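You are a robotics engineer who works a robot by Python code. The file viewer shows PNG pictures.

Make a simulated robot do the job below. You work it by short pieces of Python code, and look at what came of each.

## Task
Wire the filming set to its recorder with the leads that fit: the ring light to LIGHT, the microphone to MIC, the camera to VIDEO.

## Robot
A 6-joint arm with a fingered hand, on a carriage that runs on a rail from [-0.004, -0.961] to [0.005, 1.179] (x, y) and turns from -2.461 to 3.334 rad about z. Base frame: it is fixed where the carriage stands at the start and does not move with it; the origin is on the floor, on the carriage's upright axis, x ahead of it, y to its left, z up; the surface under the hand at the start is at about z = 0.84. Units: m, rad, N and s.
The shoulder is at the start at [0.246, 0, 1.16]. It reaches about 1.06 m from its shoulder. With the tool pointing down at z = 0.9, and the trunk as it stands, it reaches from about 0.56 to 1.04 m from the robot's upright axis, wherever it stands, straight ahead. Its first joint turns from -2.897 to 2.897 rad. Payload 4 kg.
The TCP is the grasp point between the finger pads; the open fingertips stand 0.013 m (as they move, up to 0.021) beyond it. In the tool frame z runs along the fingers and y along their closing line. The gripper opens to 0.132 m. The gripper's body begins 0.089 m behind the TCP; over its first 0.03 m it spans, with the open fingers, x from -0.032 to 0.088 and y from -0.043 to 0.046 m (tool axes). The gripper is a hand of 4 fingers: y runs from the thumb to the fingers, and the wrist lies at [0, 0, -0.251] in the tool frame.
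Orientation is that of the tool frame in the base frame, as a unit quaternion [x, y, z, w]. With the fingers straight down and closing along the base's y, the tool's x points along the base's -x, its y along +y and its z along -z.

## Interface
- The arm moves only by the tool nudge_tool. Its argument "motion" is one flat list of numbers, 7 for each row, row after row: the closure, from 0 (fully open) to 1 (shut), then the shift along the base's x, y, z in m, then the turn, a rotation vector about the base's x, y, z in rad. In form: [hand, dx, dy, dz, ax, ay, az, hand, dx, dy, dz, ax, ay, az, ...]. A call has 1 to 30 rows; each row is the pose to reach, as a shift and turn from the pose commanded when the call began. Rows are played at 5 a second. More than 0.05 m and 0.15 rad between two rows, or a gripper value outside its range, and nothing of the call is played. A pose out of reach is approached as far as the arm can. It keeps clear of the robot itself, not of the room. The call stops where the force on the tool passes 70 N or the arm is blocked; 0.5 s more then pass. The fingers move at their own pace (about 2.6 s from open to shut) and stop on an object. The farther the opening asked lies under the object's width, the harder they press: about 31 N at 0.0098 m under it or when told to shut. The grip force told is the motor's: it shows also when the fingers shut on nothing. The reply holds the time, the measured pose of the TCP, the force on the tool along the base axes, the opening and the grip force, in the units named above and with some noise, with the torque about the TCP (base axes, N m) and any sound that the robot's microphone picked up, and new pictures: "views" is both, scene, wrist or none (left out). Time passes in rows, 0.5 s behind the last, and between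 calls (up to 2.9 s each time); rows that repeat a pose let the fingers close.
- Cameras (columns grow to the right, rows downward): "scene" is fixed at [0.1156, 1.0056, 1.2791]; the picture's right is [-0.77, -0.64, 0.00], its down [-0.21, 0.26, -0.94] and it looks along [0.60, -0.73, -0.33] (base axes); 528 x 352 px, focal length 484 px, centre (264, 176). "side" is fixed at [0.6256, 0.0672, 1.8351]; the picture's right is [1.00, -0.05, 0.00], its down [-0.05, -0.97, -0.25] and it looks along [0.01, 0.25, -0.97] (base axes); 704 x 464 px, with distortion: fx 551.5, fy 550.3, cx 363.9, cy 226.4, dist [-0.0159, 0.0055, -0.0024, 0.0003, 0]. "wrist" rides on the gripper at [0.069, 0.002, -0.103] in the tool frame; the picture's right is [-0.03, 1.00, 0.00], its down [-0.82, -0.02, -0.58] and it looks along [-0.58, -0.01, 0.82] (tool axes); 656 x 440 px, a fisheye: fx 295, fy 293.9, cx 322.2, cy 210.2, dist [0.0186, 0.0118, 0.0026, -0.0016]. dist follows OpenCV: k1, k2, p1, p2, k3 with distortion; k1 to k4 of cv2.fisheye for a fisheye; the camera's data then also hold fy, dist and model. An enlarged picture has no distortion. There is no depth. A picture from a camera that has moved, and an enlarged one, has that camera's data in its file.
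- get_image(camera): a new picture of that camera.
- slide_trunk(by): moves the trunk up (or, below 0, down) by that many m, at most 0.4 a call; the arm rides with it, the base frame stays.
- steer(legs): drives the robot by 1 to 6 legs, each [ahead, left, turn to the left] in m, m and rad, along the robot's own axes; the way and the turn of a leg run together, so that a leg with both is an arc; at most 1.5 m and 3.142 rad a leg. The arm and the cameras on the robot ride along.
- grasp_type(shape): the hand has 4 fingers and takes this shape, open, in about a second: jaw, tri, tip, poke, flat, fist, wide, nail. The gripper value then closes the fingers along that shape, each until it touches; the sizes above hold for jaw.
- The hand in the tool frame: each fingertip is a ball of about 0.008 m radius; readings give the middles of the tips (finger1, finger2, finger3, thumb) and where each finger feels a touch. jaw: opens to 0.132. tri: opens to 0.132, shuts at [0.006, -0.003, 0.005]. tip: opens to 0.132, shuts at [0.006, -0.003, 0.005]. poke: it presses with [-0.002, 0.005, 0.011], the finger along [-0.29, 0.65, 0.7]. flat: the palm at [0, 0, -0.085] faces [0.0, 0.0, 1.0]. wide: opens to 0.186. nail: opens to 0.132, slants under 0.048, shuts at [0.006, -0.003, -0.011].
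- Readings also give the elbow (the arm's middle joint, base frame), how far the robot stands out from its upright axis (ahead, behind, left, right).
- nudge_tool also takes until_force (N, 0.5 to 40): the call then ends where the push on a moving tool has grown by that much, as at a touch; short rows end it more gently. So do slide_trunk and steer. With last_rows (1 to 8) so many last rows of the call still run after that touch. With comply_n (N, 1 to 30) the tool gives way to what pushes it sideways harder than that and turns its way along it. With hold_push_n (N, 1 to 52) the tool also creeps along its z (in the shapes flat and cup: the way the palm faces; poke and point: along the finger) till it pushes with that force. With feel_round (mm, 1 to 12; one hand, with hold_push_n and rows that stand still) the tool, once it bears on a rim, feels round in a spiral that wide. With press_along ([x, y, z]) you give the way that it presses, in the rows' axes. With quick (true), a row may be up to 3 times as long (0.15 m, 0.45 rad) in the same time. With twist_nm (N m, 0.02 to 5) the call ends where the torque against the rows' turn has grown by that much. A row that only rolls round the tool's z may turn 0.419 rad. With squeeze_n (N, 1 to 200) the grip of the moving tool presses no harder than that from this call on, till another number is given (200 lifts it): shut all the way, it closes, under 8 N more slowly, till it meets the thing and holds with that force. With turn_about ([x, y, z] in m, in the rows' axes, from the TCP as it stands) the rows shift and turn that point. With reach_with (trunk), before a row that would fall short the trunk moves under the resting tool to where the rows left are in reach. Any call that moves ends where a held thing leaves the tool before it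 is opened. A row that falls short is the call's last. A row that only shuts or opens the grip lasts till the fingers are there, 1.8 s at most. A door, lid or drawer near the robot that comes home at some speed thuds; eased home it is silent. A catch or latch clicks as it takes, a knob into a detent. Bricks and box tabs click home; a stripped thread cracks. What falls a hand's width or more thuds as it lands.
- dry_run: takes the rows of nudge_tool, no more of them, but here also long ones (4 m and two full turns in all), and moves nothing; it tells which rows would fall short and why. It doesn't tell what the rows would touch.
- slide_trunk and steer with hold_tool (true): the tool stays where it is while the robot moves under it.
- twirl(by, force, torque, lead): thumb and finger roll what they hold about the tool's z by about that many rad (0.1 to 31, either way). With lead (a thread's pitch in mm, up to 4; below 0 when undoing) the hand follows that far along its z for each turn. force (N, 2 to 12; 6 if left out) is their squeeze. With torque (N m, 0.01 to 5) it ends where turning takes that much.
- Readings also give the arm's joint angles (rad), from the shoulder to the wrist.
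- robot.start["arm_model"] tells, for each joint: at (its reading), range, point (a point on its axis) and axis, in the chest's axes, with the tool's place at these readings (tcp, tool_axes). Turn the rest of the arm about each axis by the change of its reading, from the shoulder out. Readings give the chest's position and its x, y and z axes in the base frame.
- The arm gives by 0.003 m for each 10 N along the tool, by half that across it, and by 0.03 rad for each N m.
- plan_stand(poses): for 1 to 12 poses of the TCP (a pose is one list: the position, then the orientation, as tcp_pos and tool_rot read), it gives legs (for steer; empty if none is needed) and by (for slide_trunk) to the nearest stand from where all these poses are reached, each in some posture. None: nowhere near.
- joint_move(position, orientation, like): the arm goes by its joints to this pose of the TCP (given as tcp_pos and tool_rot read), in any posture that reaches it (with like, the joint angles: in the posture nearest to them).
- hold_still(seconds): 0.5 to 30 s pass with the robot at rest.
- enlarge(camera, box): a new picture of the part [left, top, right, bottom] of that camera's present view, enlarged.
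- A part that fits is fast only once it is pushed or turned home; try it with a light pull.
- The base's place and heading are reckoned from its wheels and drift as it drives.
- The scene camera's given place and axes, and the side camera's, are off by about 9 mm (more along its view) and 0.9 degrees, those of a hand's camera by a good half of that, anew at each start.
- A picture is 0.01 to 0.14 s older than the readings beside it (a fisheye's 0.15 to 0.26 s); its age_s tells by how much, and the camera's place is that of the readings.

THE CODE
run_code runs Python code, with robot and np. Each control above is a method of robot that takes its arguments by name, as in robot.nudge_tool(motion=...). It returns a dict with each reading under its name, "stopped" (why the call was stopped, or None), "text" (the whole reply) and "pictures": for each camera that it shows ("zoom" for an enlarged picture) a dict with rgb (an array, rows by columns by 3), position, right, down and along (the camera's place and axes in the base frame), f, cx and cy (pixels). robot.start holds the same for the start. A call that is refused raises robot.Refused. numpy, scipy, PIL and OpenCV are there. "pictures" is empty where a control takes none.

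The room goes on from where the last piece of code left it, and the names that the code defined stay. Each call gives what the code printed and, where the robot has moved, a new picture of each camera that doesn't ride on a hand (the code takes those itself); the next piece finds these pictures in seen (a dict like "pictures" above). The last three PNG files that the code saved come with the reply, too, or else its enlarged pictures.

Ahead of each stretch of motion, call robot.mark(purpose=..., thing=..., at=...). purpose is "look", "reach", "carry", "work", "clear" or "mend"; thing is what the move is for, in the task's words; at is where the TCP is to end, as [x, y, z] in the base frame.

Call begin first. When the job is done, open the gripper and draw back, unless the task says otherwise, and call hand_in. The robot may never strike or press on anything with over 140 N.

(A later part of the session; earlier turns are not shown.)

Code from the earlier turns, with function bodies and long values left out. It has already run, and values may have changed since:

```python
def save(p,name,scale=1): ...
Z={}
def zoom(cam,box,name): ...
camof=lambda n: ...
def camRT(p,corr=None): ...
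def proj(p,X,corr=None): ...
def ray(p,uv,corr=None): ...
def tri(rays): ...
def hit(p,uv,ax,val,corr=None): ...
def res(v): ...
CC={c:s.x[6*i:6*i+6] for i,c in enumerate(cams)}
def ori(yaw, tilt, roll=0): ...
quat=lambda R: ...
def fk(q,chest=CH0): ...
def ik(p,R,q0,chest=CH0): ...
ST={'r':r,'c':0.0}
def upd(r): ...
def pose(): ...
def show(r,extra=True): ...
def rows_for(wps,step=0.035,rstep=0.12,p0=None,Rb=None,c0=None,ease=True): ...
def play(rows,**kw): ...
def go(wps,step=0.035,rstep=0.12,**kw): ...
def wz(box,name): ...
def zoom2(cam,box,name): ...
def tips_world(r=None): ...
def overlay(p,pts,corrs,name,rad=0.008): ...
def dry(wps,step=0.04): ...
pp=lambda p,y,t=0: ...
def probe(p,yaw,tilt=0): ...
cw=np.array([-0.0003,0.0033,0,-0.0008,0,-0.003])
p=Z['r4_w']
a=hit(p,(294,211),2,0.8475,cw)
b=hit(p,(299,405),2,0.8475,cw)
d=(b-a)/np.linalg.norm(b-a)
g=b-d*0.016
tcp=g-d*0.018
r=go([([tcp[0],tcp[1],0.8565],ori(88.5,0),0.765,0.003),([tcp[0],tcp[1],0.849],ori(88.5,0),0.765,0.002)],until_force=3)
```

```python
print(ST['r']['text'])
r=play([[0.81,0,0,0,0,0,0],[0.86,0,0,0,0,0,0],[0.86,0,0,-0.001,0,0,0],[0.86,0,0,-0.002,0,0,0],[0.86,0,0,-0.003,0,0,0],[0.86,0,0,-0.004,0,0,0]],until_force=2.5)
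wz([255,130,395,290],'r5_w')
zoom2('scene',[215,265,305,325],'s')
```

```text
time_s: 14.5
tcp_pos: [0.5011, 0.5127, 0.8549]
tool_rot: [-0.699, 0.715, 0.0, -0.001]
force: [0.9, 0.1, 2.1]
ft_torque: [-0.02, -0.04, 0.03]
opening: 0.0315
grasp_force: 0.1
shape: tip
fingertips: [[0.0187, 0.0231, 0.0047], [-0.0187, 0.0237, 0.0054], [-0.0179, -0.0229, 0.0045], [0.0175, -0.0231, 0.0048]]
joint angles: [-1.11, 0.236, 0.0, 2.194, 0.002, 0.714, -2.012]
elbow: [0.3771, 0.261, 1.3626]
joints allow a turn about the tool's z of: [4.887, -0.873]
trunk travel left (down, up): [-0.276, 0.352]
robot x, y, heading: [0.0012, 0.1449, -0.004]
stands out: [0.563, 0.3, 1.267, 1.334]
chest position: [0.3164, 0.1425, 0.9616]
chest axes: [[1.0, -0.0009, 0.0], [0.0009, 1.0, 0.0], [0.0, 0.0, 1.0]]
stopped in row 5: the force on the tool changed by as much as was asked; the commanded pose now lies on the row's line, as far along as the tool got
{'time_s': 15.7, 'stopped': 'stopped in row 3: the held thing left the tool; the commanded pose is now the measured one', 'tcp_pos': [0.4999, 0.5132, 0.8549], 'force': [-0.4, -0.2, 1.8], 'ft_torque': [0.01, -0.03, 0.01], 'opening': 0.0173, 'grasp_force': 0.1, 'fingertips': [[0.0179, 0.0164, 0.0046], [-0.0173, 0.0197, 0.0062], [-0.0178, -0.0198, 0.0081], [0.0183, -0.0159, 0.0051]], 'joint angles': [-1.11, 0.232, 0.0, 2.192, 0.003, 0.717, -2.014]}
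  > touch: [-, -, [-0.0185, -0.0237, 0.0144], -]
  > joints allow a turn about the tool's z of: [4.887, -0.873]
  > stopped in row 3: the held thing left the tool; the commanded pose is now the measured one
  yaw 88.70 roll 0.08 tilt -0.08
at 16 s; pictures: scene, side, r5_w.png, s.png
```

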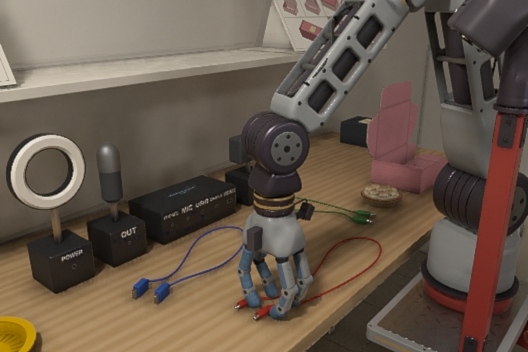

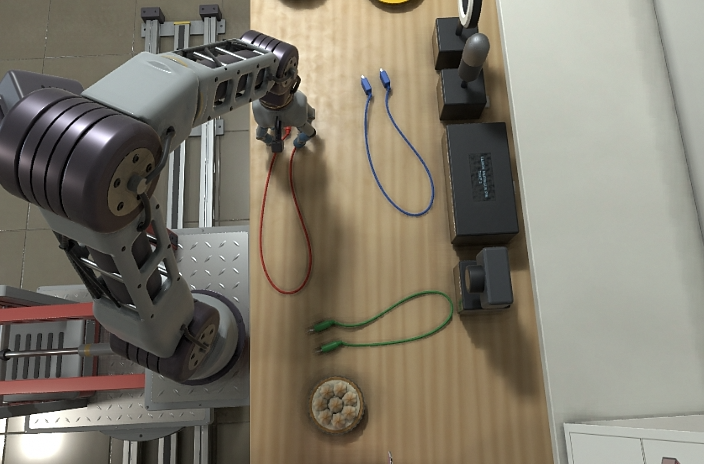

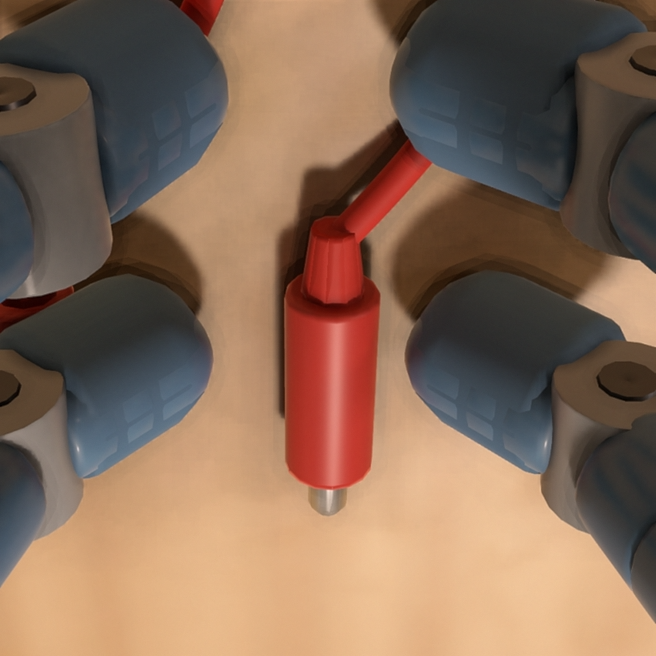

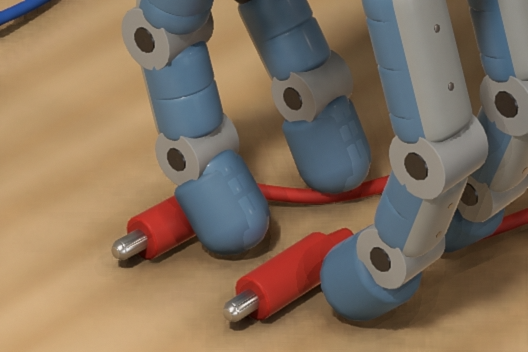

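```python
r=robot.get_image(camera='wrist'); print(r['text']); save(r['pictures']['wrist'],'w.png',1.5)
T=tips_world();print(T)
overlay(Z['r5_w'],T,[(cw,'lime')],'o1.png')
overlay(Z['s'],T,[(CC['scene'],'lime')],'o2.png')
```

```text
taken
[[0.4831 0.4957 0.8503]
 [0.4806 0.5309 0.8487]
 [0.5201 0.5305 0.8467]
 [0.5154 0.4945 0.8498]]
at 16 s; pictures: w.png, o1.png, o2.png
```

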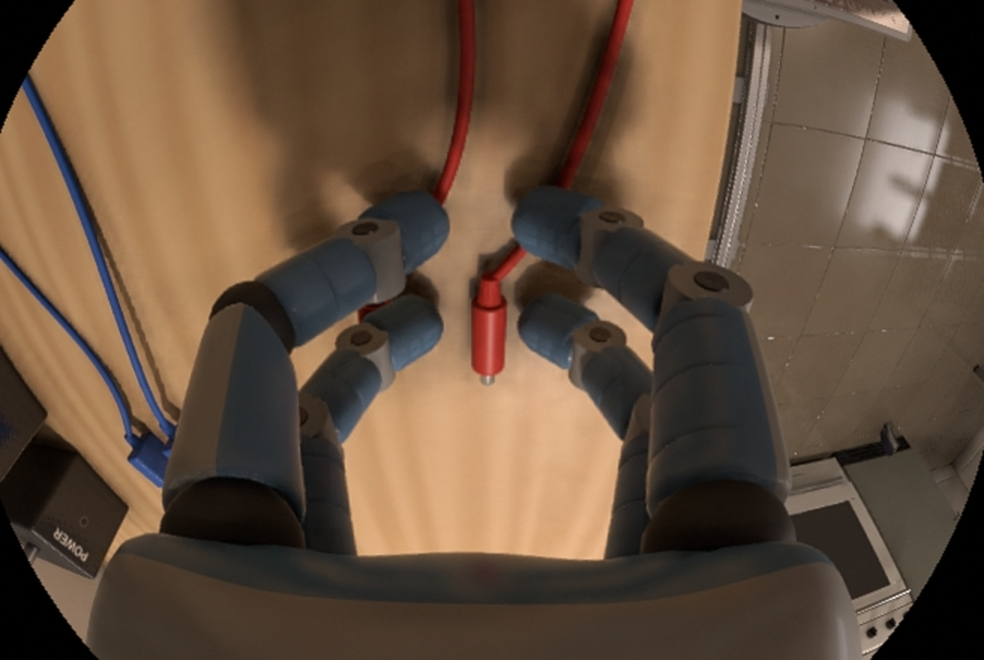

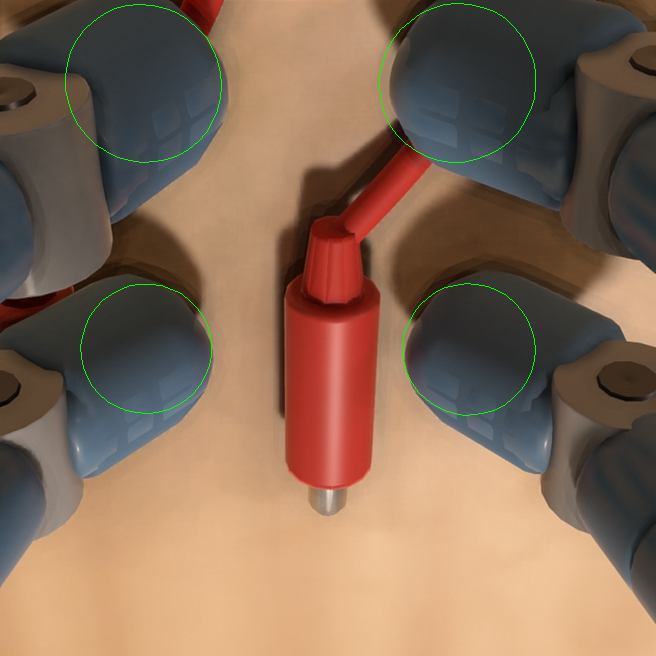

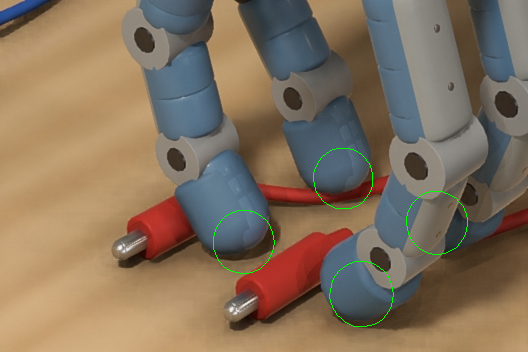

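```python
r=play([[0.86,-0.0015,0,-0.001,0,0,0],[0.86,-0.0015,0,-0.002,0,0,0],[0.86,-0.0015,0,-0.003,0,0,0],[0.86,-0.0015,0,-0.004,0,0,0],[0.86,-0.0015,0,-0.005,0,0,0]],until_force=3)
wz([255,130,395,290],'r5_w')
zoom2('scene',[215,265,305,325],'s')
```

```text
{'time_s': 17.1, 'stopped': "stopped in row 3: the force on the tool changed by as much as was asked; the commanded pose now lies on the row's line, as far along as the tool got", 'tcp_pos': [0.498, 0.513, 0.8576], 'force': [0.0, -1.1, 1.7], 'ft_torque': [-0.07, 0.0, -0.02], 'opening': 0.0196, 'grasp_force': 0.0, 'fingertips': [[0.0179, 0.017, 0.0059], [-0.0181, 0.0183, 0.0062], [-0.0185, -0.0179, 0.0061], [0.0177, -0.0188, 0.0047]], 'joint angles': [-1.114, 0.232, 0.0, 2.192, 0.002, 0.719, -2.011]}
  > joints allow a turn about the tool's z of: [4.887, -0.873]
  > stopped in row 3: the force on the tool changed by as much as was asked; the commanded pose now lies on the row's line, as far along as the tool got
  yaw 88.70 roll -0.00 tilt -0.16
at 17 s; pictures: scene, side, r5_w.png, s.png
```

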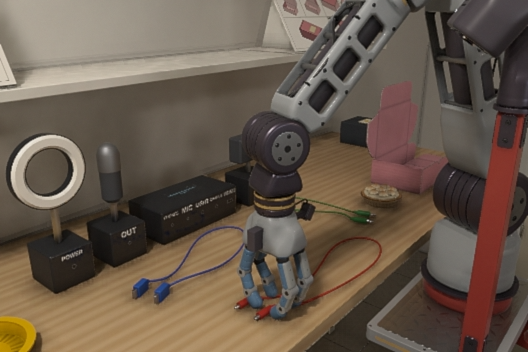

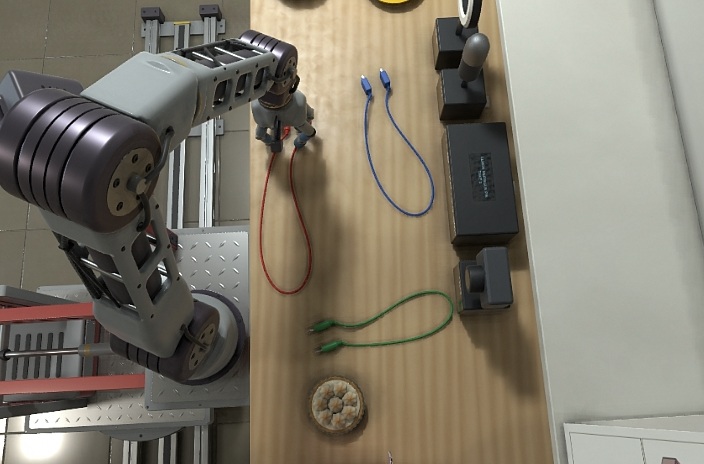

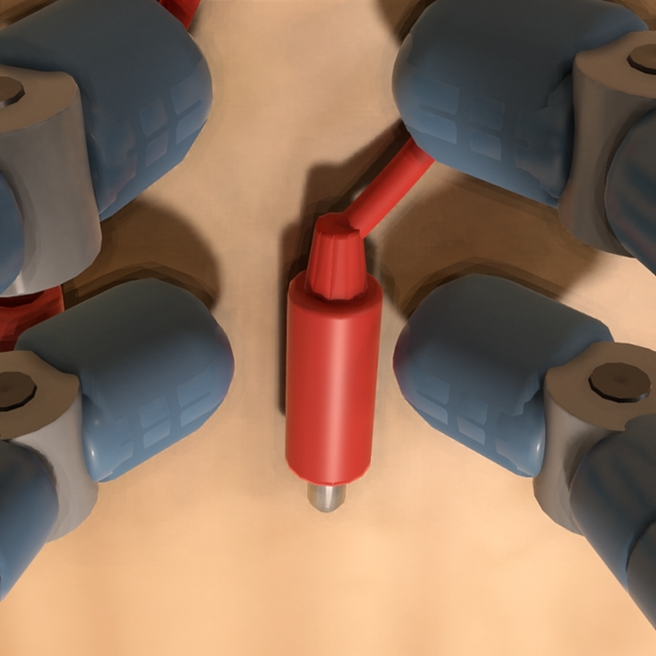

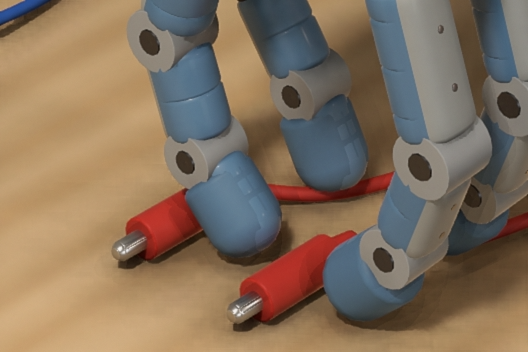

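```python
r=play([[1.0,-0.001,0,0.0003,0,0,0],[1.0,-0.001,0,0.0003,0,0,0],[1.0,-0.001,0,0.0003,0,0,0]])
wz([255,130,395,290],'r5_w')
zoom2('scene',[215,265,305,325],'s')
```

```text
{'time_s': 18.2, 'stopped': None, 'tcp_pos': [0.498, 0.5125, 0.8568], 'force': [2.3, -0.1, 2.3], 'ft_torque': [-0.03, 0.02, -0.01], 'opening': 0.0, 'grasp_force': 0.1, 'fingertips': [[0.0173, 0.0055, 0.0072], [-0.0182, 0.0127, 0.0048], [-0.0179, -0.0121, 0.0055], [0.0184, -0.0079, 0.0055]], 'joint angles': [-1.114, 0.229, 0.0, 2.196, 0.002, 0.719, -2.011]}
  > mean force: [0.48, -0.2, 1.59]
  > touch: [-, [-0.0183, 0.0064, 0.0089], [-0.018, -0.0048, 0.0086], -]
  > joints allow a turn about the tool's z of: [4.887, -0.873]
  yaw 88.70 roll 0.08 tilt -0.08
at 19 s; pictures: scene, side, r5_w.png, s.png
```

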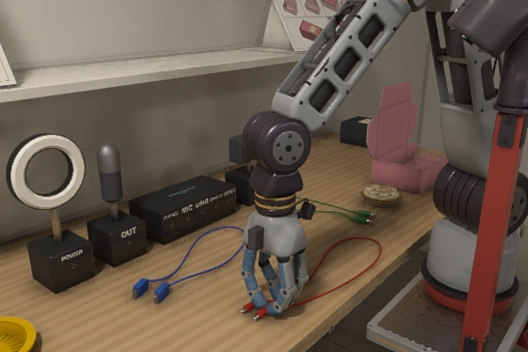

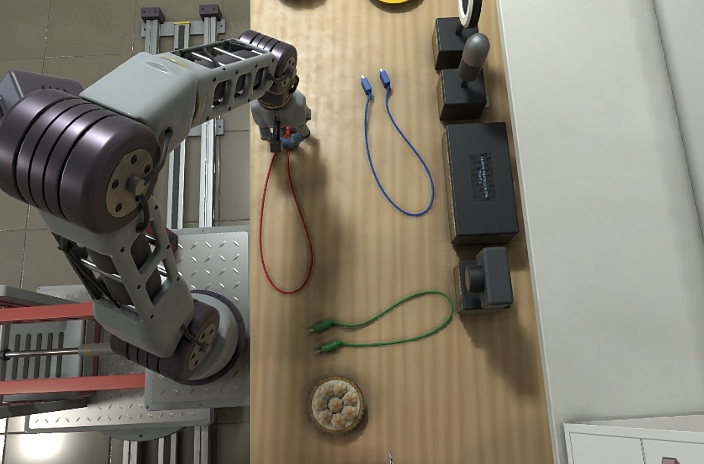

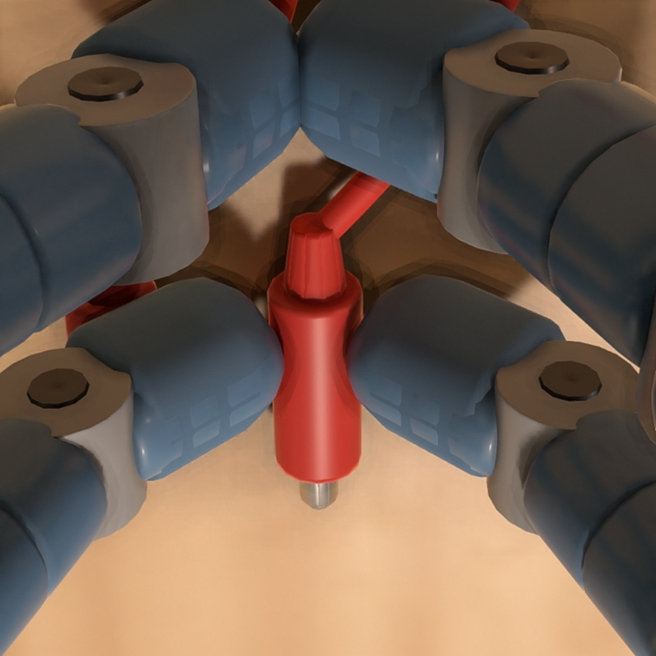

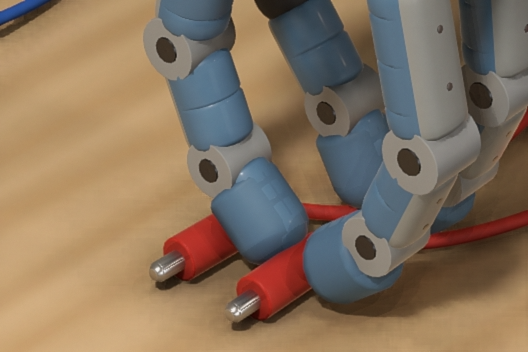

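```python
robot.mark(purpose='carry',thing='ring light lead (red), first plug to POWER',at=[0.74,0.672,0.888])
r=play([[1.0,0,0,z,0,0,0] for z in (0.004,0.012,0.024,0.04,0.055)])
wz([255,130,395,290],'r6_w')
zoom2('scene',[205,225,310,325],'s')
```

```text
{'time_s': 20.2, 'stopped': None, 'tcp_pos': [0.498, 0.5128, 0.9121], 'force': [-0.2, -0.1, -0.2], 'ft_torque': [-0.01, -0.01, -0.01], 'opening': 0.0, 'grasp_force': 12.6, 'fingertips': [[0.0185, 0.0052, 0.0062], [-0.0181, 0.0063, 0.0026], [-0.0182, -0.0055, 0.0045], [0.0183, -0.0052, 0.0065]], 'joint angles': [-1.115, 0.141, 0.0, 2.129, 0.003, 0.869, -2.009]}
  > joints allow a turn about the tool's z of: [4.887, -0.873]
  yaw 88.70 roll 0.08 tilt -0.08
at 20 s; pictures: scene, side, r6_w.png, s.png
```

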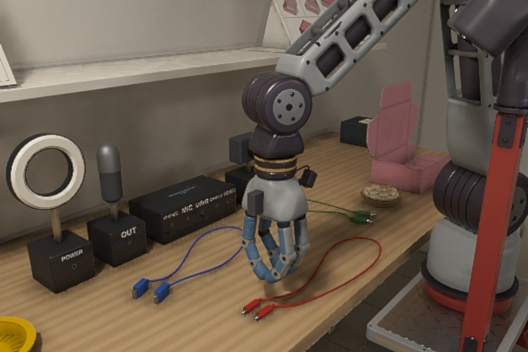

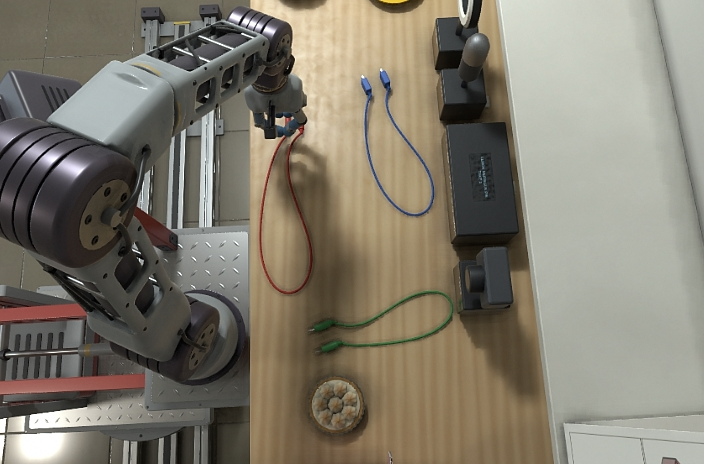

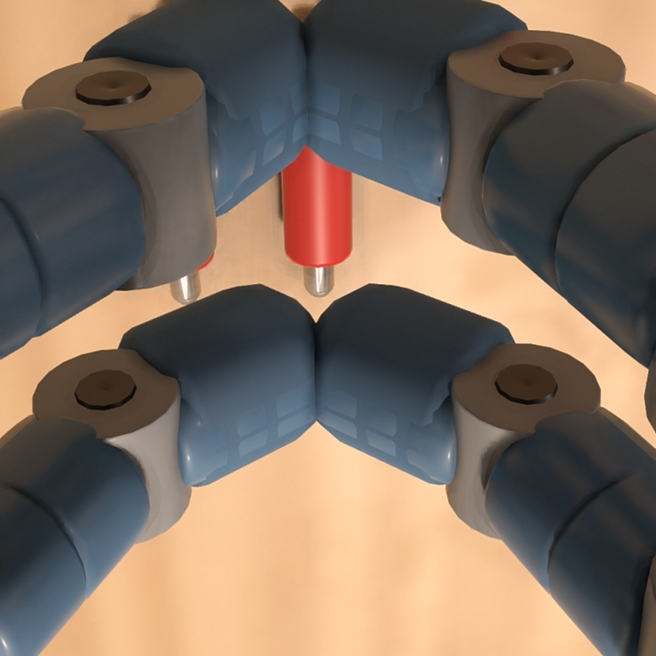

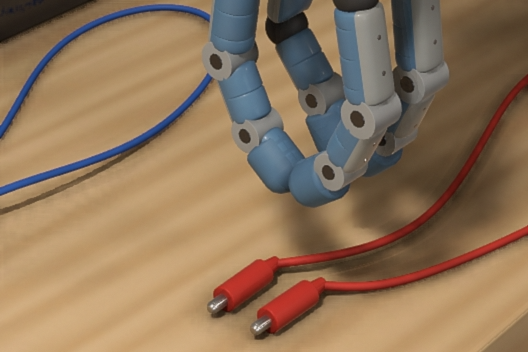

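```python
robot.mark(purpose='mend',thing='ring light lead (red), first plug: grip anew',at=[0.499,0.512,0.85])
r=upd(robot.grasp_type(shape='nail')); ST['c']=0.0; print(r['text'])
r=play([[0.83,0,0,-0.01,0,0,0],[0.83,0,0,-0.02,0,0,0],[0.83,0,0,-0.028,0,0,0]]); print(r['text'])
r=robot.get_image(camera='wrist'); save(r['pictures']['wrist'],'w.png',1.5)
wz([235,110,415,290],'r7_w')
zoom2('scene',[205,225,330,325],'s')
```

```text
time_s: 21.1
tcp_pos: [0.498, 0.5128, 0.9118]
tool_rot: [-0.699, 0.715, 0.0, -0.001]
force: [-0.1, 0.4, 0.0]
ft_torque: [-0.03, 0.0, -0.02]
opening: 0.1251
grasp_force: 0.1
shape: nail
fingertips: [[0.0186, 0.068, 0.0073], [-0.0181, 0.0705, 0.0072], [-0.018, -0.0705, 0.0067], [0.0178, -0.0711, 0.0071]]
joint angles: [-1.114, 0.143, 0.0, 2.129, 0.003, 0.869, -2.009]
elbow: [0.3587, 0.2339, 1.3739]
trunk travel left (down, up): [-0.276, 0.352]
robot x, y, heading: [0.0012, 0.1449, -0.004]
stands out: [0.578, 0.3, 1.267, 1.334]
chest position: [0.3164, 0.1425, 0.9616]
chest axes: [[1.0, -0.001, 0.0], [0.001, 1.0, 0.0], [0.0, 0.0, 1.0]]
{'time_s': 22.3, 'stopped': None, 'tcp_pos': [0.4966, 0.5139, 0.884], 'force': [-0.3, 0.3, 1.3], 'ft_torque': [0.01, -0.05, -0.01], 'opening': 0.0845, 'grasp_force': 0.1, 'fingertips': [[0.0171, 0.0465, 0.0053], [-0.0177, 0.0445, 0.0047], [-0.0177, -0.0465, 0.005], [0.0184, -0.0511, 0.0054]], 'joint angles': [-1.117, 0.185, 0.0, 2.162, 0.003, 0.796, -2.007]}
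  > joints allow a turn about the tool's z of: [4.887, -0.873]
  yaw 88.70 roll 0.16 tilt -0.16
time_s: 22.3
tcp_pos: [0.4966, 0.5139, 0.884]
tool_rot: [-0.699, 0.715, 0.0, -0.002]
force: [-0.3, 0.3, 1.3]
ft_torque: [0.01, -0.05, -0.01]
opening: 0.0845
grasp_force: 0.1
shape: nail
fingertips: [[0.0171, 0.0465, 0.0053], [-0.0177, 0.0445, 0.0047], [-0.0177, -0.0465, 0.005], [0.0184, -0.0511, 0.0054]]
joint angles: [-1.117, 0.185, 0.0, 2.162, 0.003, 0.796, -2.007]
elbow: [0.3661, 0.2493, 1.3674]
joints allow a turn about the tool's z of: [4.887, -0.873]
trunk travel left (down, up): [-0.276, 0.352]
robot x, y, heading: [0.0012, 0.1449, -0.004]
stands out: [0.571, 0.3, 1.267, 1.334]
chest position: [0.3164, 0.1425, 0.9616]
chest axes: [[1.0, -0.001, 0.0], [0.001, 1.0, 0.0], [0.0, 0.0, 1.0]]
at 23 s; pictures: scene, side, w.png, r7_w.png, s.png
```

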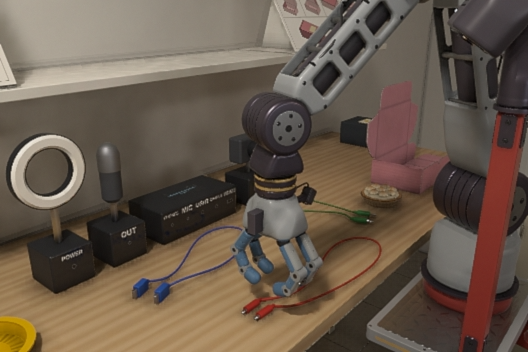

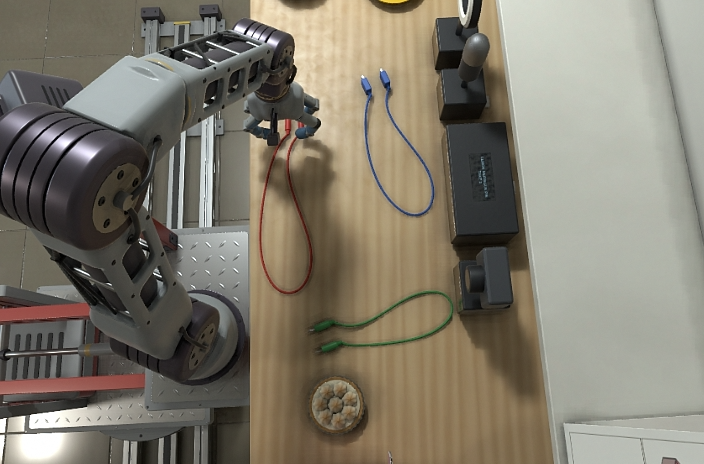

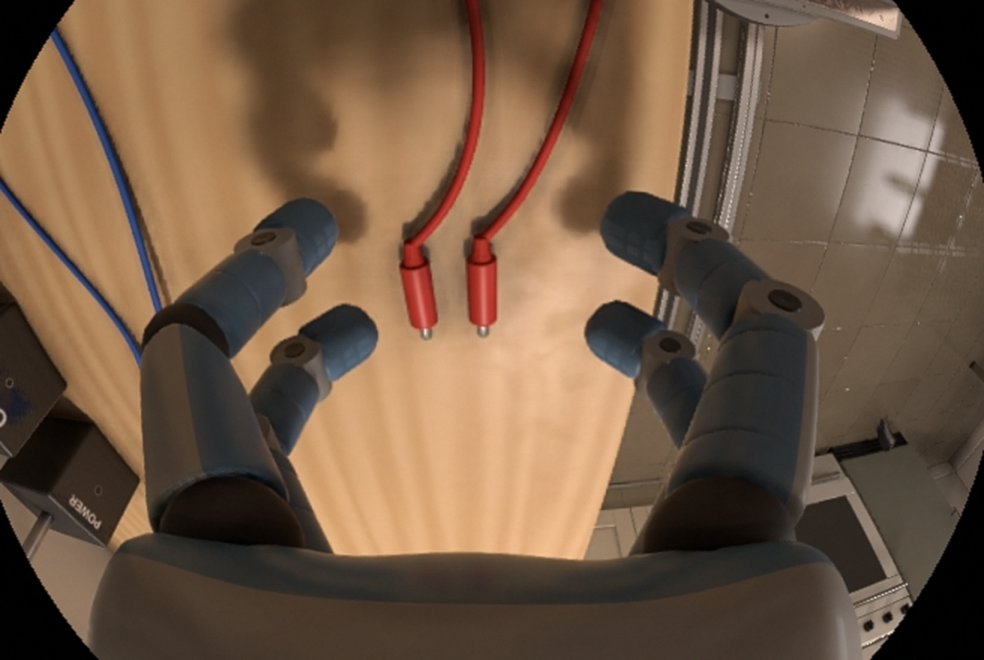

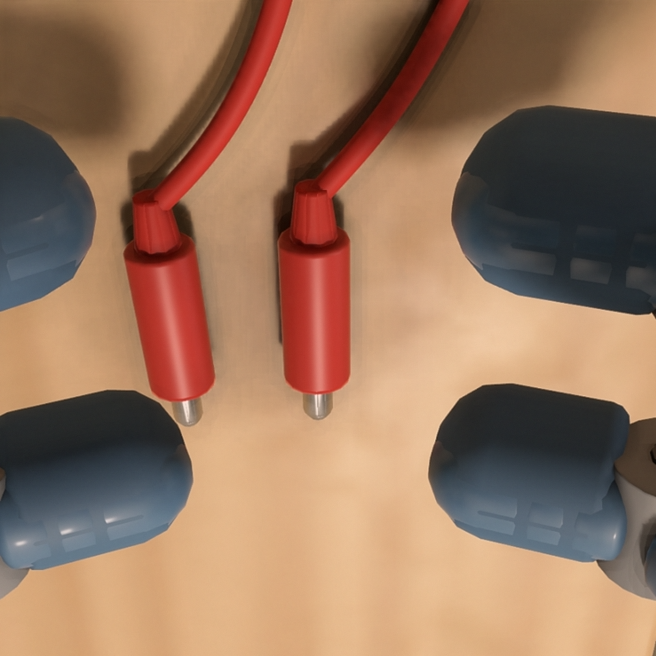

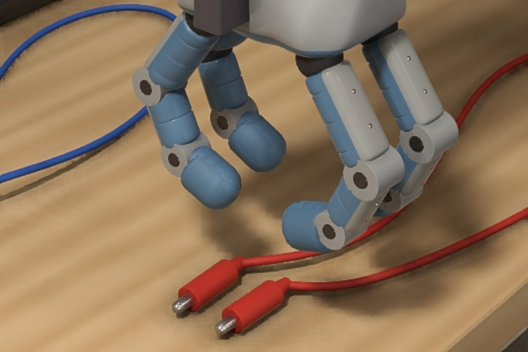

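```python
r=robot.get_image(camera='wrist'); save(r['pictures']['wrist'],'w.png',1.5); print(r.keys())
wz([235,110,415,290],'r7_w')
zoom2('scene',[215,235,320,325],'s')
```

```text
dict_keys(['stopped', 'text', 'taken', 'pictures'])
at 23 s; pictures: w.png, r7_w.png, s.png
```

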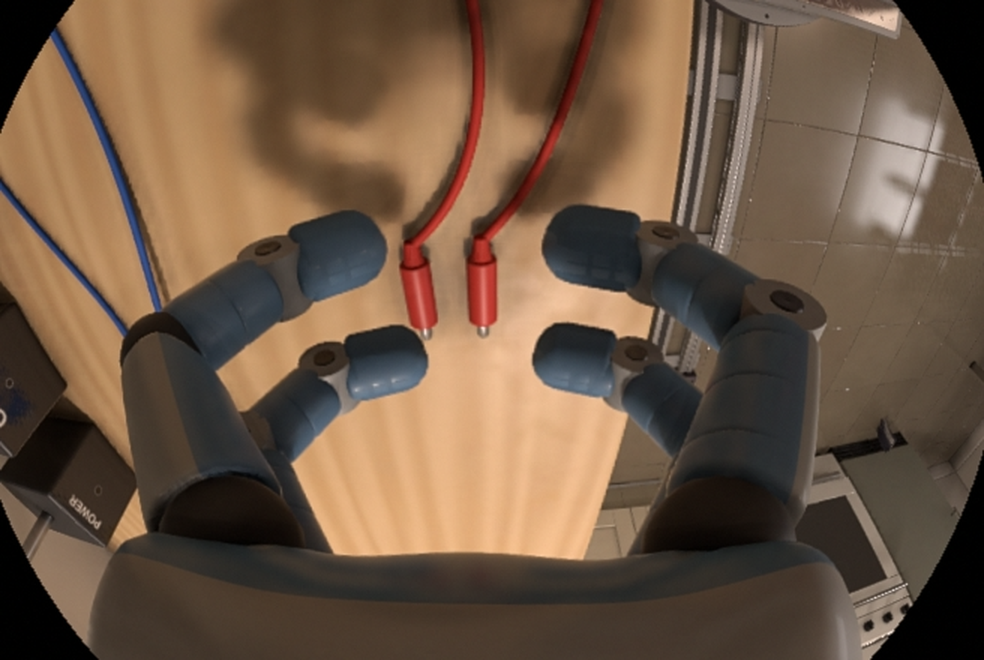

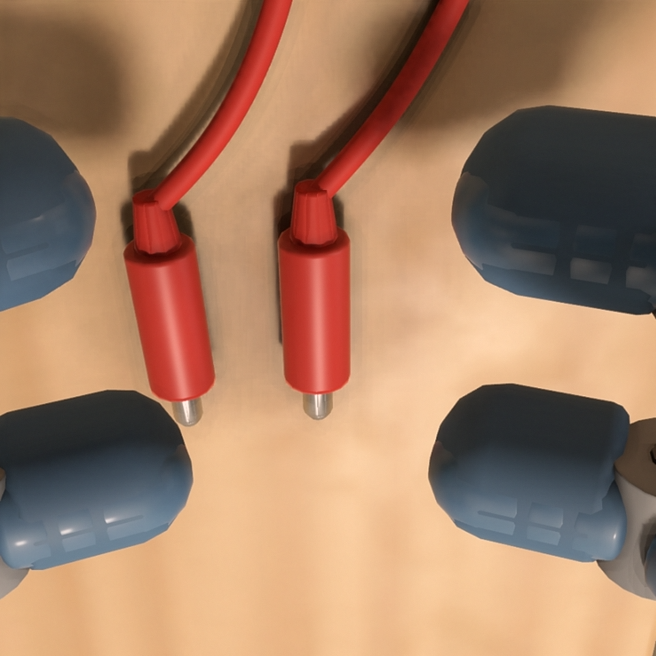

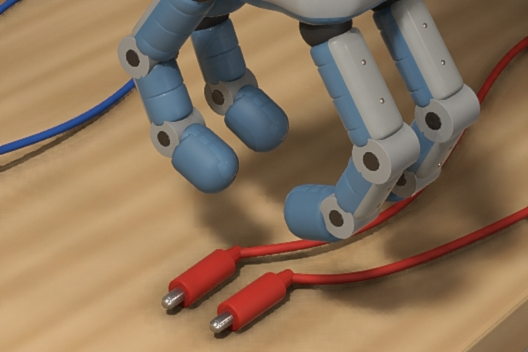

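```python
r=upd(robot.hold_still(seconds=0.5)); show(r)
def fkr(r):
    q=np.array(r['joint angles']); C=np.array(r['chest axes']).T
    p,R=fk(q,np.zeros(3)); return np.array(r['chest position'])+C@p, C@R
print(fkr(r)[0])
p=wz([235,110,415,290],'r7_w'); print(p['position'])
for nm,uv in dict(Atail=(313,189),Arear=(315,243),Afront=(317,377),Atip=(318,411),Btail=(152,198),Brear=(159,251),Bfront=(182,384),Btip=(189,417)).items(): print(nm,hit(p,uv,2,0.8465,cw))
for uv in [(370,150),(410,85),(452,0),(200,160),(245,90),(275,0)]: print(uv,hit(p,uv,2,0.843,cw))
```

```text
{'time_s': 23.7, 'stopped': None, 'tcp_pos': [0.4966, 0.5139, 0.8838], 'force': [0.1, -0.8, 0.5], 'ft_torque': [-0.02, -0.01, -0.01], 'opening': 0.0233, 'grasp_force': 0.1, 'fingertips': [[0.0175, 0.0157, -0.0122], [-0.0185, 0.0164, -0.0118], [-0.0179, -0.0154, -0.0125], [0.0177, -0.0205, -0.0114]], 'joint angles': [-1.117, 0.185, 0.0, 2.164, 0.003, 0.794, -2.007]}
  > mean force: [-0.44, 0.2, -0.12]
  yaw 88.70 roll 0.08 tilt -0.08
[0.4973 0.5137 0.8842]
[0.4939 0.4447 0.9884]
Atail [0.4978 0.515  0.8465]
Arear [0.4979 0.5245 0.8465]
Afront [0.4988 0.5511 0.8465]
Atip [0.4989 0.5587 0.8465]
Btail [0.5231 0.5155 0.8465]
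Brear [0.5233 0.5249 0.8465]
Bfront [0.5228 0.5516 0.8465]
Btip [0.5224 0.5591 0.8465]
(370, 150) [0.4887 0.5104 0.843 ]
(410, 85) [0.4826 0.5003 0.843 ]
(452, 0) [0.4767 0.4882 0.843 ]
(200, 160) [0.5154 0.5109 0.843 ]
(245, 90) [0.5074 0.5    0.843 ]
(275, 0) [0.502  0.4871 0.843 ]
at 24 s; pictures: scene, side, r7_w.png
```

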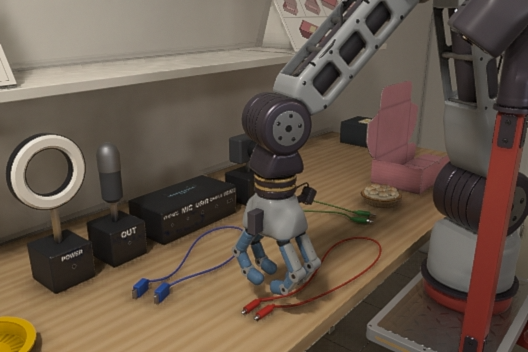

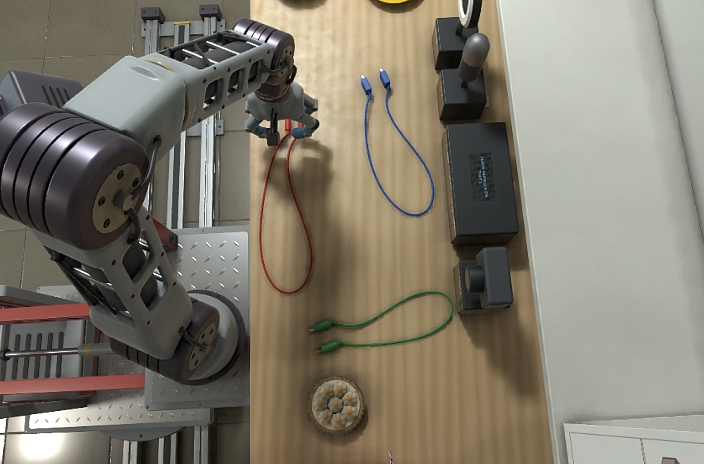

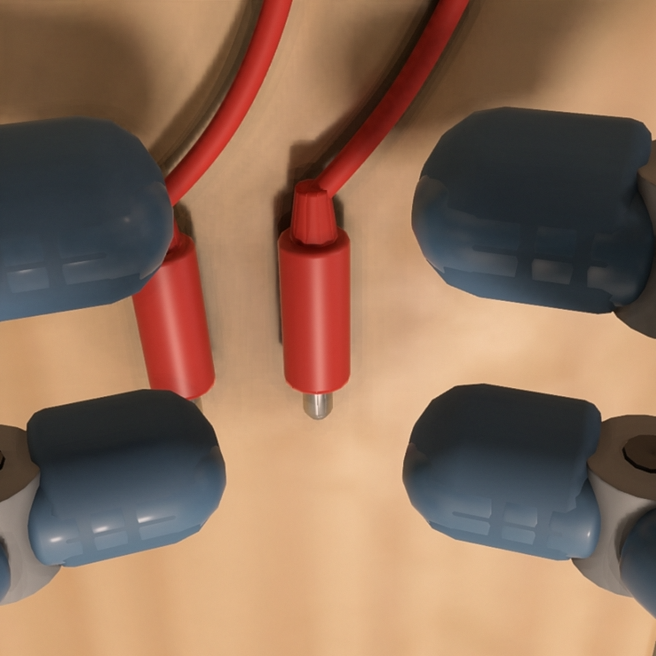

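```python
r=go([([0.4697,0.5395,0.876],ori(88.7,0),0.5,0.01),([0.4697,0.5395,0.874],ori(88.7,0),0.5,0.0004)])
p=wz([195,110,375,290],'r8_w')
zoom2('scene',[205,245,320,335],'s')
print(tips_world())
for nm,uv in dict().items(): print(nm,hit(p,uv,2,0.8447,cw))
```

```text
{'time_s': 25.8, 'stopped': None, 'tcp_pos': [0.469, 0.5379, 0.8733], 'force': [-0.3, -0.3, 0.3], 'ft_torque': [0.02, -0.03, -0.03], 'opening': 0.0659, 'grasp_force': 0.1, 'fingertips': [[0.0179, 0.041, 0.0008], [-0.0177, 0.0406, 0.001], [-0.0182, -0.0408, 0.0011], [0.0179, -0.0401, 0.0008]], 'joint angles': [-1.201, 0.223, 0.0, 2.142, 0.003, 0.777, -1.923]}
  > joints allow a turn about the tool's z of: [4.887, -1.047]
  yaw 88.70 roll 0.08 tilt -0.08
[[0.4276 0.5209 0.8726]
 [0.4288 0.5565 0.8723]
 [0.5102 0.5552 0.8721]
 [0.5087 0.5191 0.8725]]
at 26 s; pictures: scene, side, r8_w.png, s.png
```

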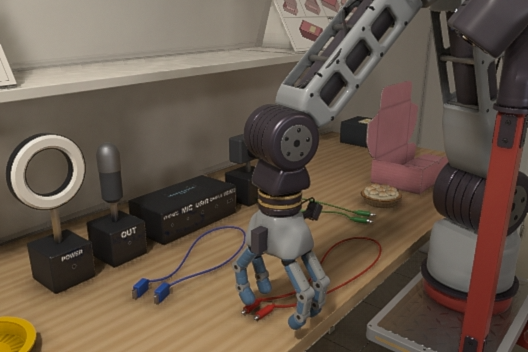

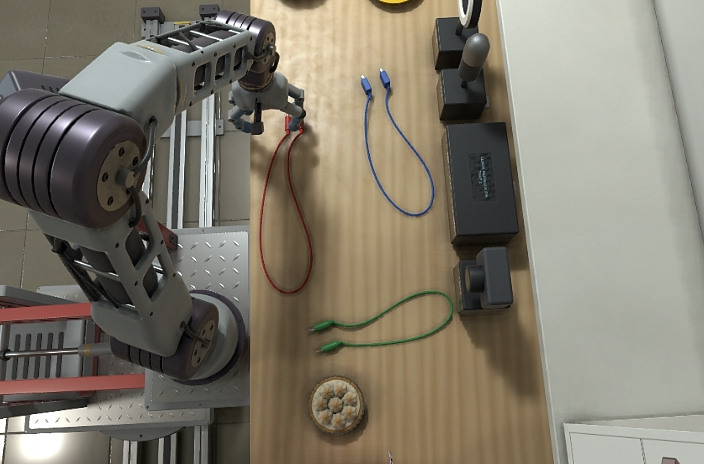

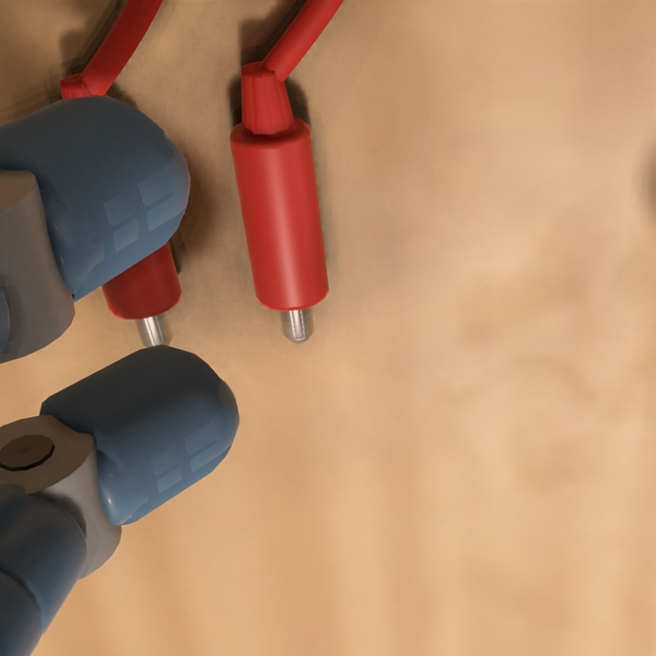

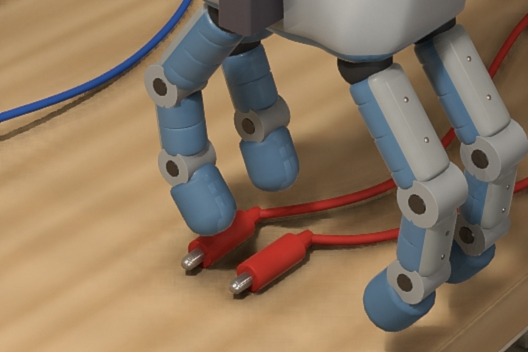

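```python
for nm,uv in dict(Atail=(259,74),Arear=(270,136),Afront=(293,292),Atip=(298,334),Bfront=(143,302)).items(): print(nm,hit(p,uv,2,0.8447,cw))
wps=[([0.4705,0.5395,0.8505],ori(88.7,0),0.5,0.005)]
dry(wps)
r=go(wps,until_force=3)
if r['stopped'] is None and 'out of reach' not in r['text']:
    r=go([([0.513,0.5395,0.8505],ori(88.7,0),0.5,0.005)],until_force=5)
r=robot.get_image(camera='wrist'); save(r['pictures']['wrist'],'w.png',1.5)
zoom2('scene',[185,235,320,335],'s')
```

```text
Atail [0.4991 0.5163 0.8447]
Arear [0.4991 0.5254 0.8447]
Afront [0.4996 0.5518 0.8447]
Atip [0.5    0.5599 0.8447]
Bfront [0.5242 0.5526 0.8447]
every row is in reach
fingertips at the last pose, as now bent (base frame): [[0.431, 0.523, 0.85], [0.432, 0.559, 0.85], [0.514, 0.557, 0.85], [0.512, 0.521, 0.85]]
{'time_s': 27.1, 'stopped': None, 'tcp_pos': [0.4722, 0.5388, 0.8513], 'force': [0.0, 0.4, -0.1], 'ft_torque': [0.02, 0.01, 0.0], 'opening': 0.0663, 'grasp_force': 0.0, 'fingertips': [[0.0179, 0.041, 0.0008], [-0.0177, 0.0406, 0.001], [-0.0182, -0.0408, 0.0011], [0.018, -0.0405, 0.0017]], 'joint angles': [-1.197, 0.265, 0.0, 2.159, 0.003, 0.719, -1.927]}
  > joints allow a turn about the tool's z of: [4.887, -1.047]
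  yaw 88.70 roll 0.08 tilt -0.08
{'time_s': 29.4, 'stopped': None, 'tcp_pos': [0.5126, 0.5413, 0.8505], 'force': [0.3, 0.0, 0.2], 'ft_torque': [0.0, 0.05, 0.01], 'opening': 0.0662, 'grasp_force': 0.0, 'fingertips': [[0.0179, 0.041, 0.0008], [-0.0177, 0.0406, 0.001], [-0.0182, -0.0408, 0.0011], [0.018, -0.0405, 0.0017]], 'joint angles': [-1.114, 0.298, 0.0, 2.112, 0.0, 0.726, -2.009]}
  > touch: [[0.0215, 0.0416, 0.0117], -, -, -]
  > joints allow a turn about the tool's z of: [4.887, -0.873]
  yaw 88.87 roll -0.16 tilt 0.33
at 29 s; pictures: scene, side, w.png, s.png
```

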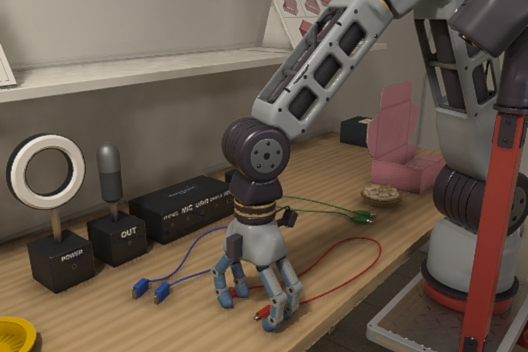

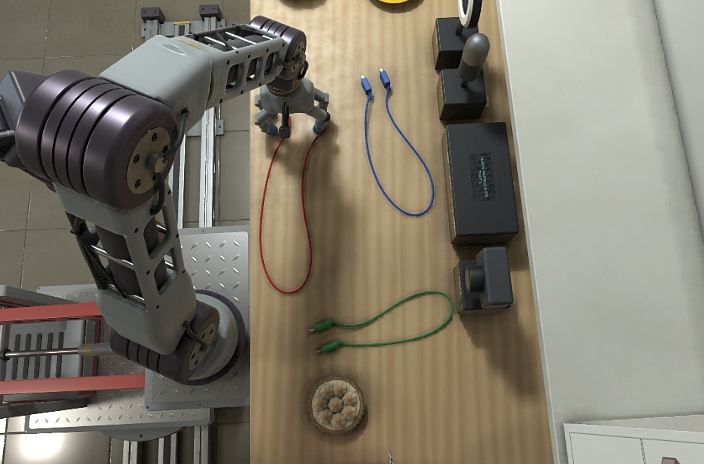

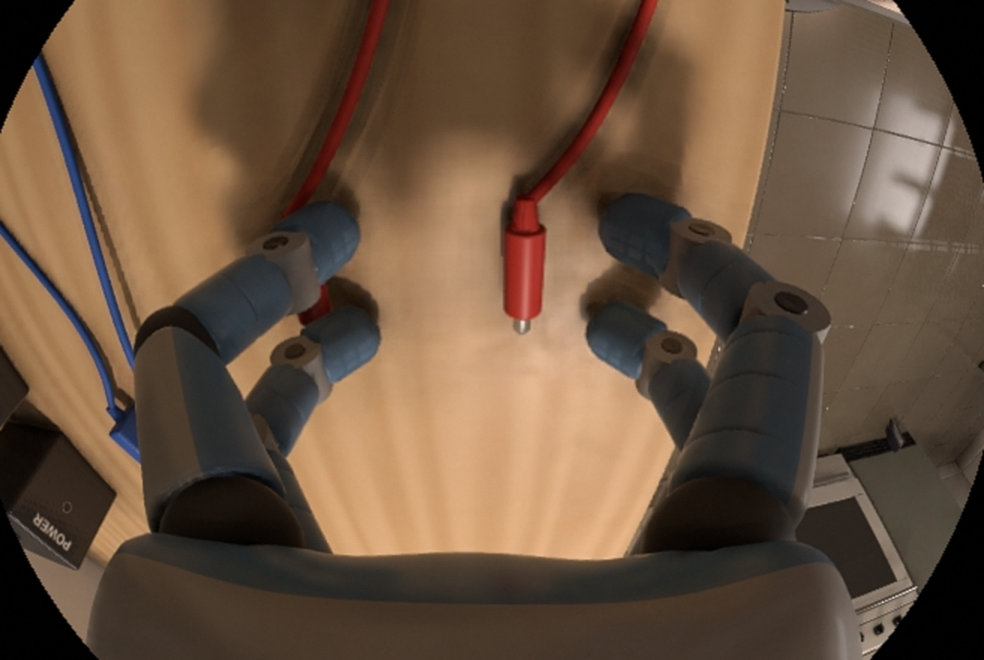

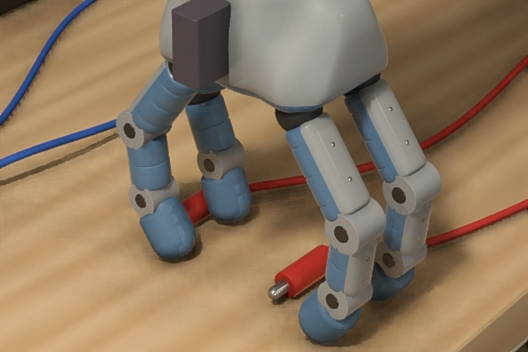

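```python
p=wz([290,90,430,230],'r9_w'); print(p['position'],fkr(ST['r'])[0])
```

```text
[0.5094 0.4724 0.9542] [0.5131 0.5419 0.8507]
at 29 s; pictures: r9_w.png
```

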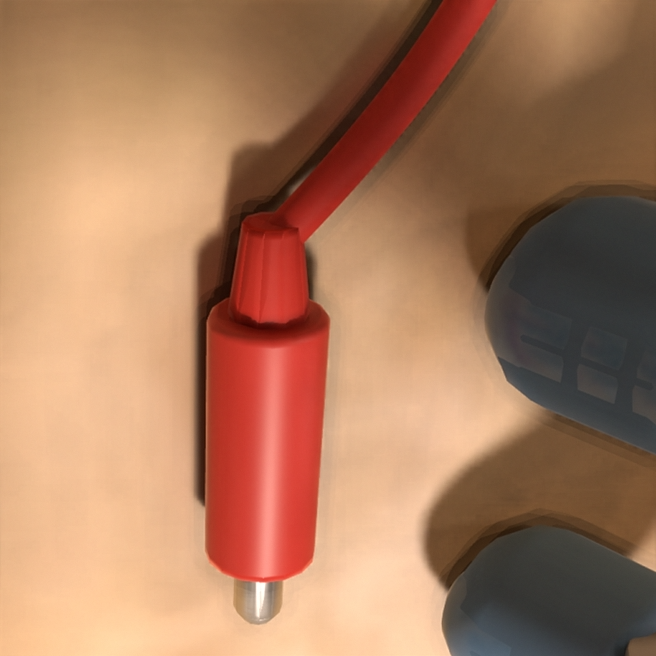

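```python
ZT=0.839
def grasp_target(p,rear,front,back=0.0135,h=0.006):
    a=hit(p,rear,2,ZT+h,cw);b=hit(p,front,2,ZT+h,cw);d=(b-a)/np.linalg.norm(b-a)
    yaw=np.degrees(np.arctan2(d[1],d[0])); tcp=b-d*(back+0.018); print('rear',a,'front',b,'len',np.linalg.norm(b-a),'yaw',yaw,'tcp',tcp); return tcp,yaw
tcp,yaw=grasp_target(p,(268,322),(260,556))
R=ori(yaw,0)
r=go([([0.508,0.535,0.857],R,0.55,0.008),([tcp[0],tcp[1],0.858],R,0.81,0.005),([tcp[0],tcp[1],0.855],R,0.81,0.0005),([tcp[0],tcp[1],0.846],R,0.81,0.002)])
p=wz([245,130,405,290],'r10_w')
zoom2('scene',[195,245,330,335],'s')
```

```text
rear [0.5009 0.5264 0.845 ] front [0.5014 0.5537 0.845 ] len 0.027323698005857665 yaw 88.87452825869987 tcp [0.5008 0.5222 0.845 ]
{'time_s': 32.8, 'stopped': None, 'tcp_pos': [0.4991, 0.5225, 0.8466], 'force': [0.7, 0.6, 0.6], 'ft_torque': [-0.01, -0.02, 0.0], 'opening': 0.0251, 'grasp_force': 0.1, 'fingertips': [[0.0181, 0.0211, -0.0105], [-0.0188, 0.0207, -0.0107], [-0.018, -0.0205, -0.0111], [0.0179, -0.0205, -0.0111]], 'joint angles': [-1.117, 0.267, 0.0, 2.178, 0.005, 0.7, -2.009]}
  > joints allow a turn about the tool's z of: [4.887, -0.873]
  yaw 88.87 roll 0.16 tilt -0.16
at 33 s; pictures: scene, side, r10_w.png, s.png
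```

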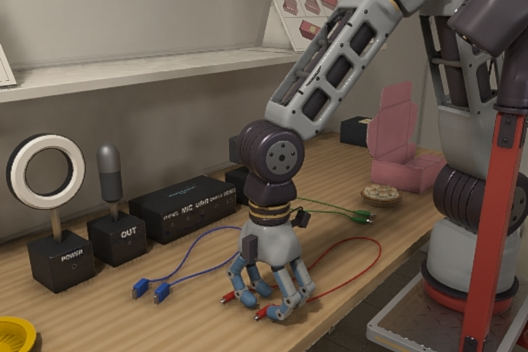

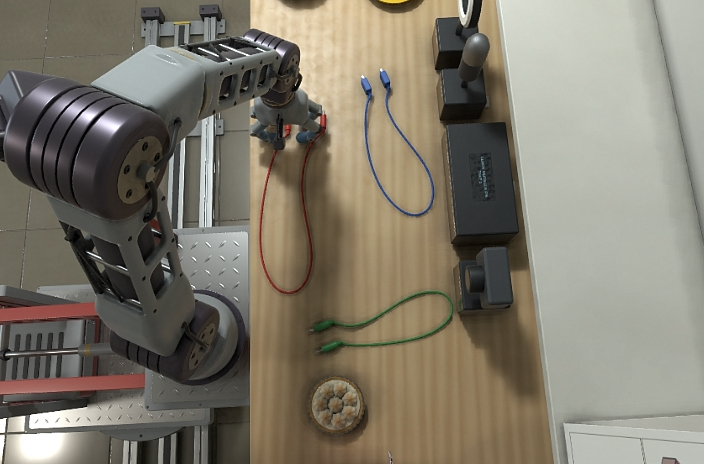

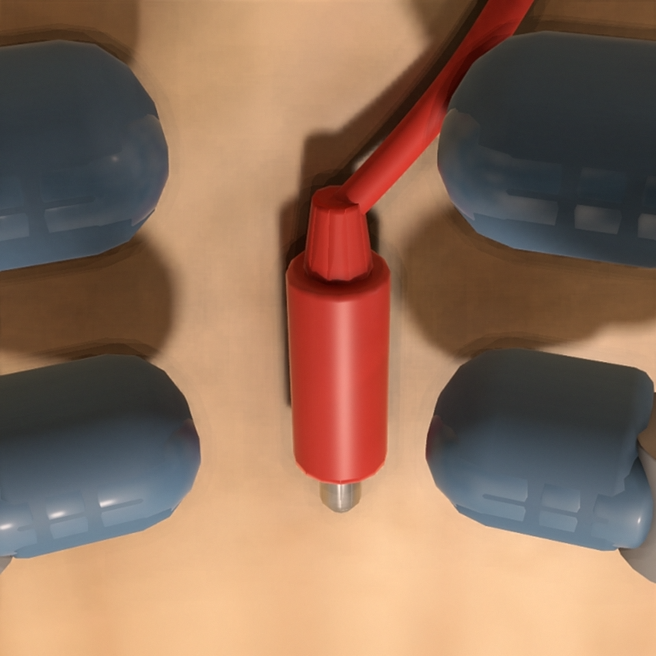

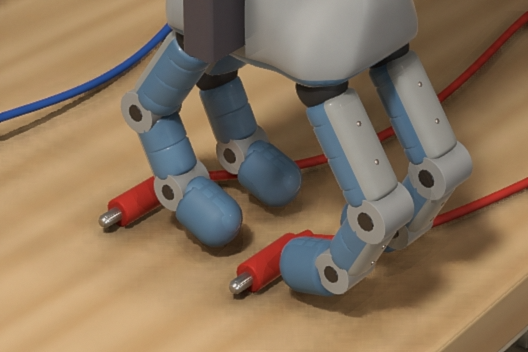

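```python
rows=[[0.81,-0.004,0,-0.002,0,0,0]]+[[0.81,-0.004,0,-z,0,0,0] for z in np.arange(0.004,0.0165,0.002)]
r=play(rows,until_force=3); print(fkr(r)[0])
p=wz([245,130,405,290],'r10_w')
zoom2('scene',[215,265,320,335],'s')
```

```text
{'time_s': 34.6, 'stopped': "stopped in row 6: the force on the tool changed by as much as was asked; the commanded pose now lies on the row's line, as far along as the tool got", 'tcp_pos': [0.4978, 0.5212, 0.8377], 'force': [-0.7, -0.4, 1.3], 'ft_torque': [-0.01, 0.04, 0.04], 'opening': 0.0253, 'grasp_force': 0.0, 'fingertips': [[0.0181, 0.0194, -0.0101], [-0.0188, 0.0207, -0.0107], [-0.018, -0.0205, -0.0111], [0.0179, -0.0205, -0.0111]], 'joint angles': [-1.124, 0.281, 0.0, 2.187, 0.005, 0.677, -2.002]}
  > joints allow a turn about the tool's z of: [4.887, -0.873]
  > stopped in row 6: the force on the tool changed by as much as was asked; the commanded pose now lies on the row's line, as far along as the tool got
  yaw 88.87 roll 0.16 tilt -0.16
[0.4979 0.5225 0.8376]
at 35 s; pictures: scene, side, r10_w.png, s.png
```

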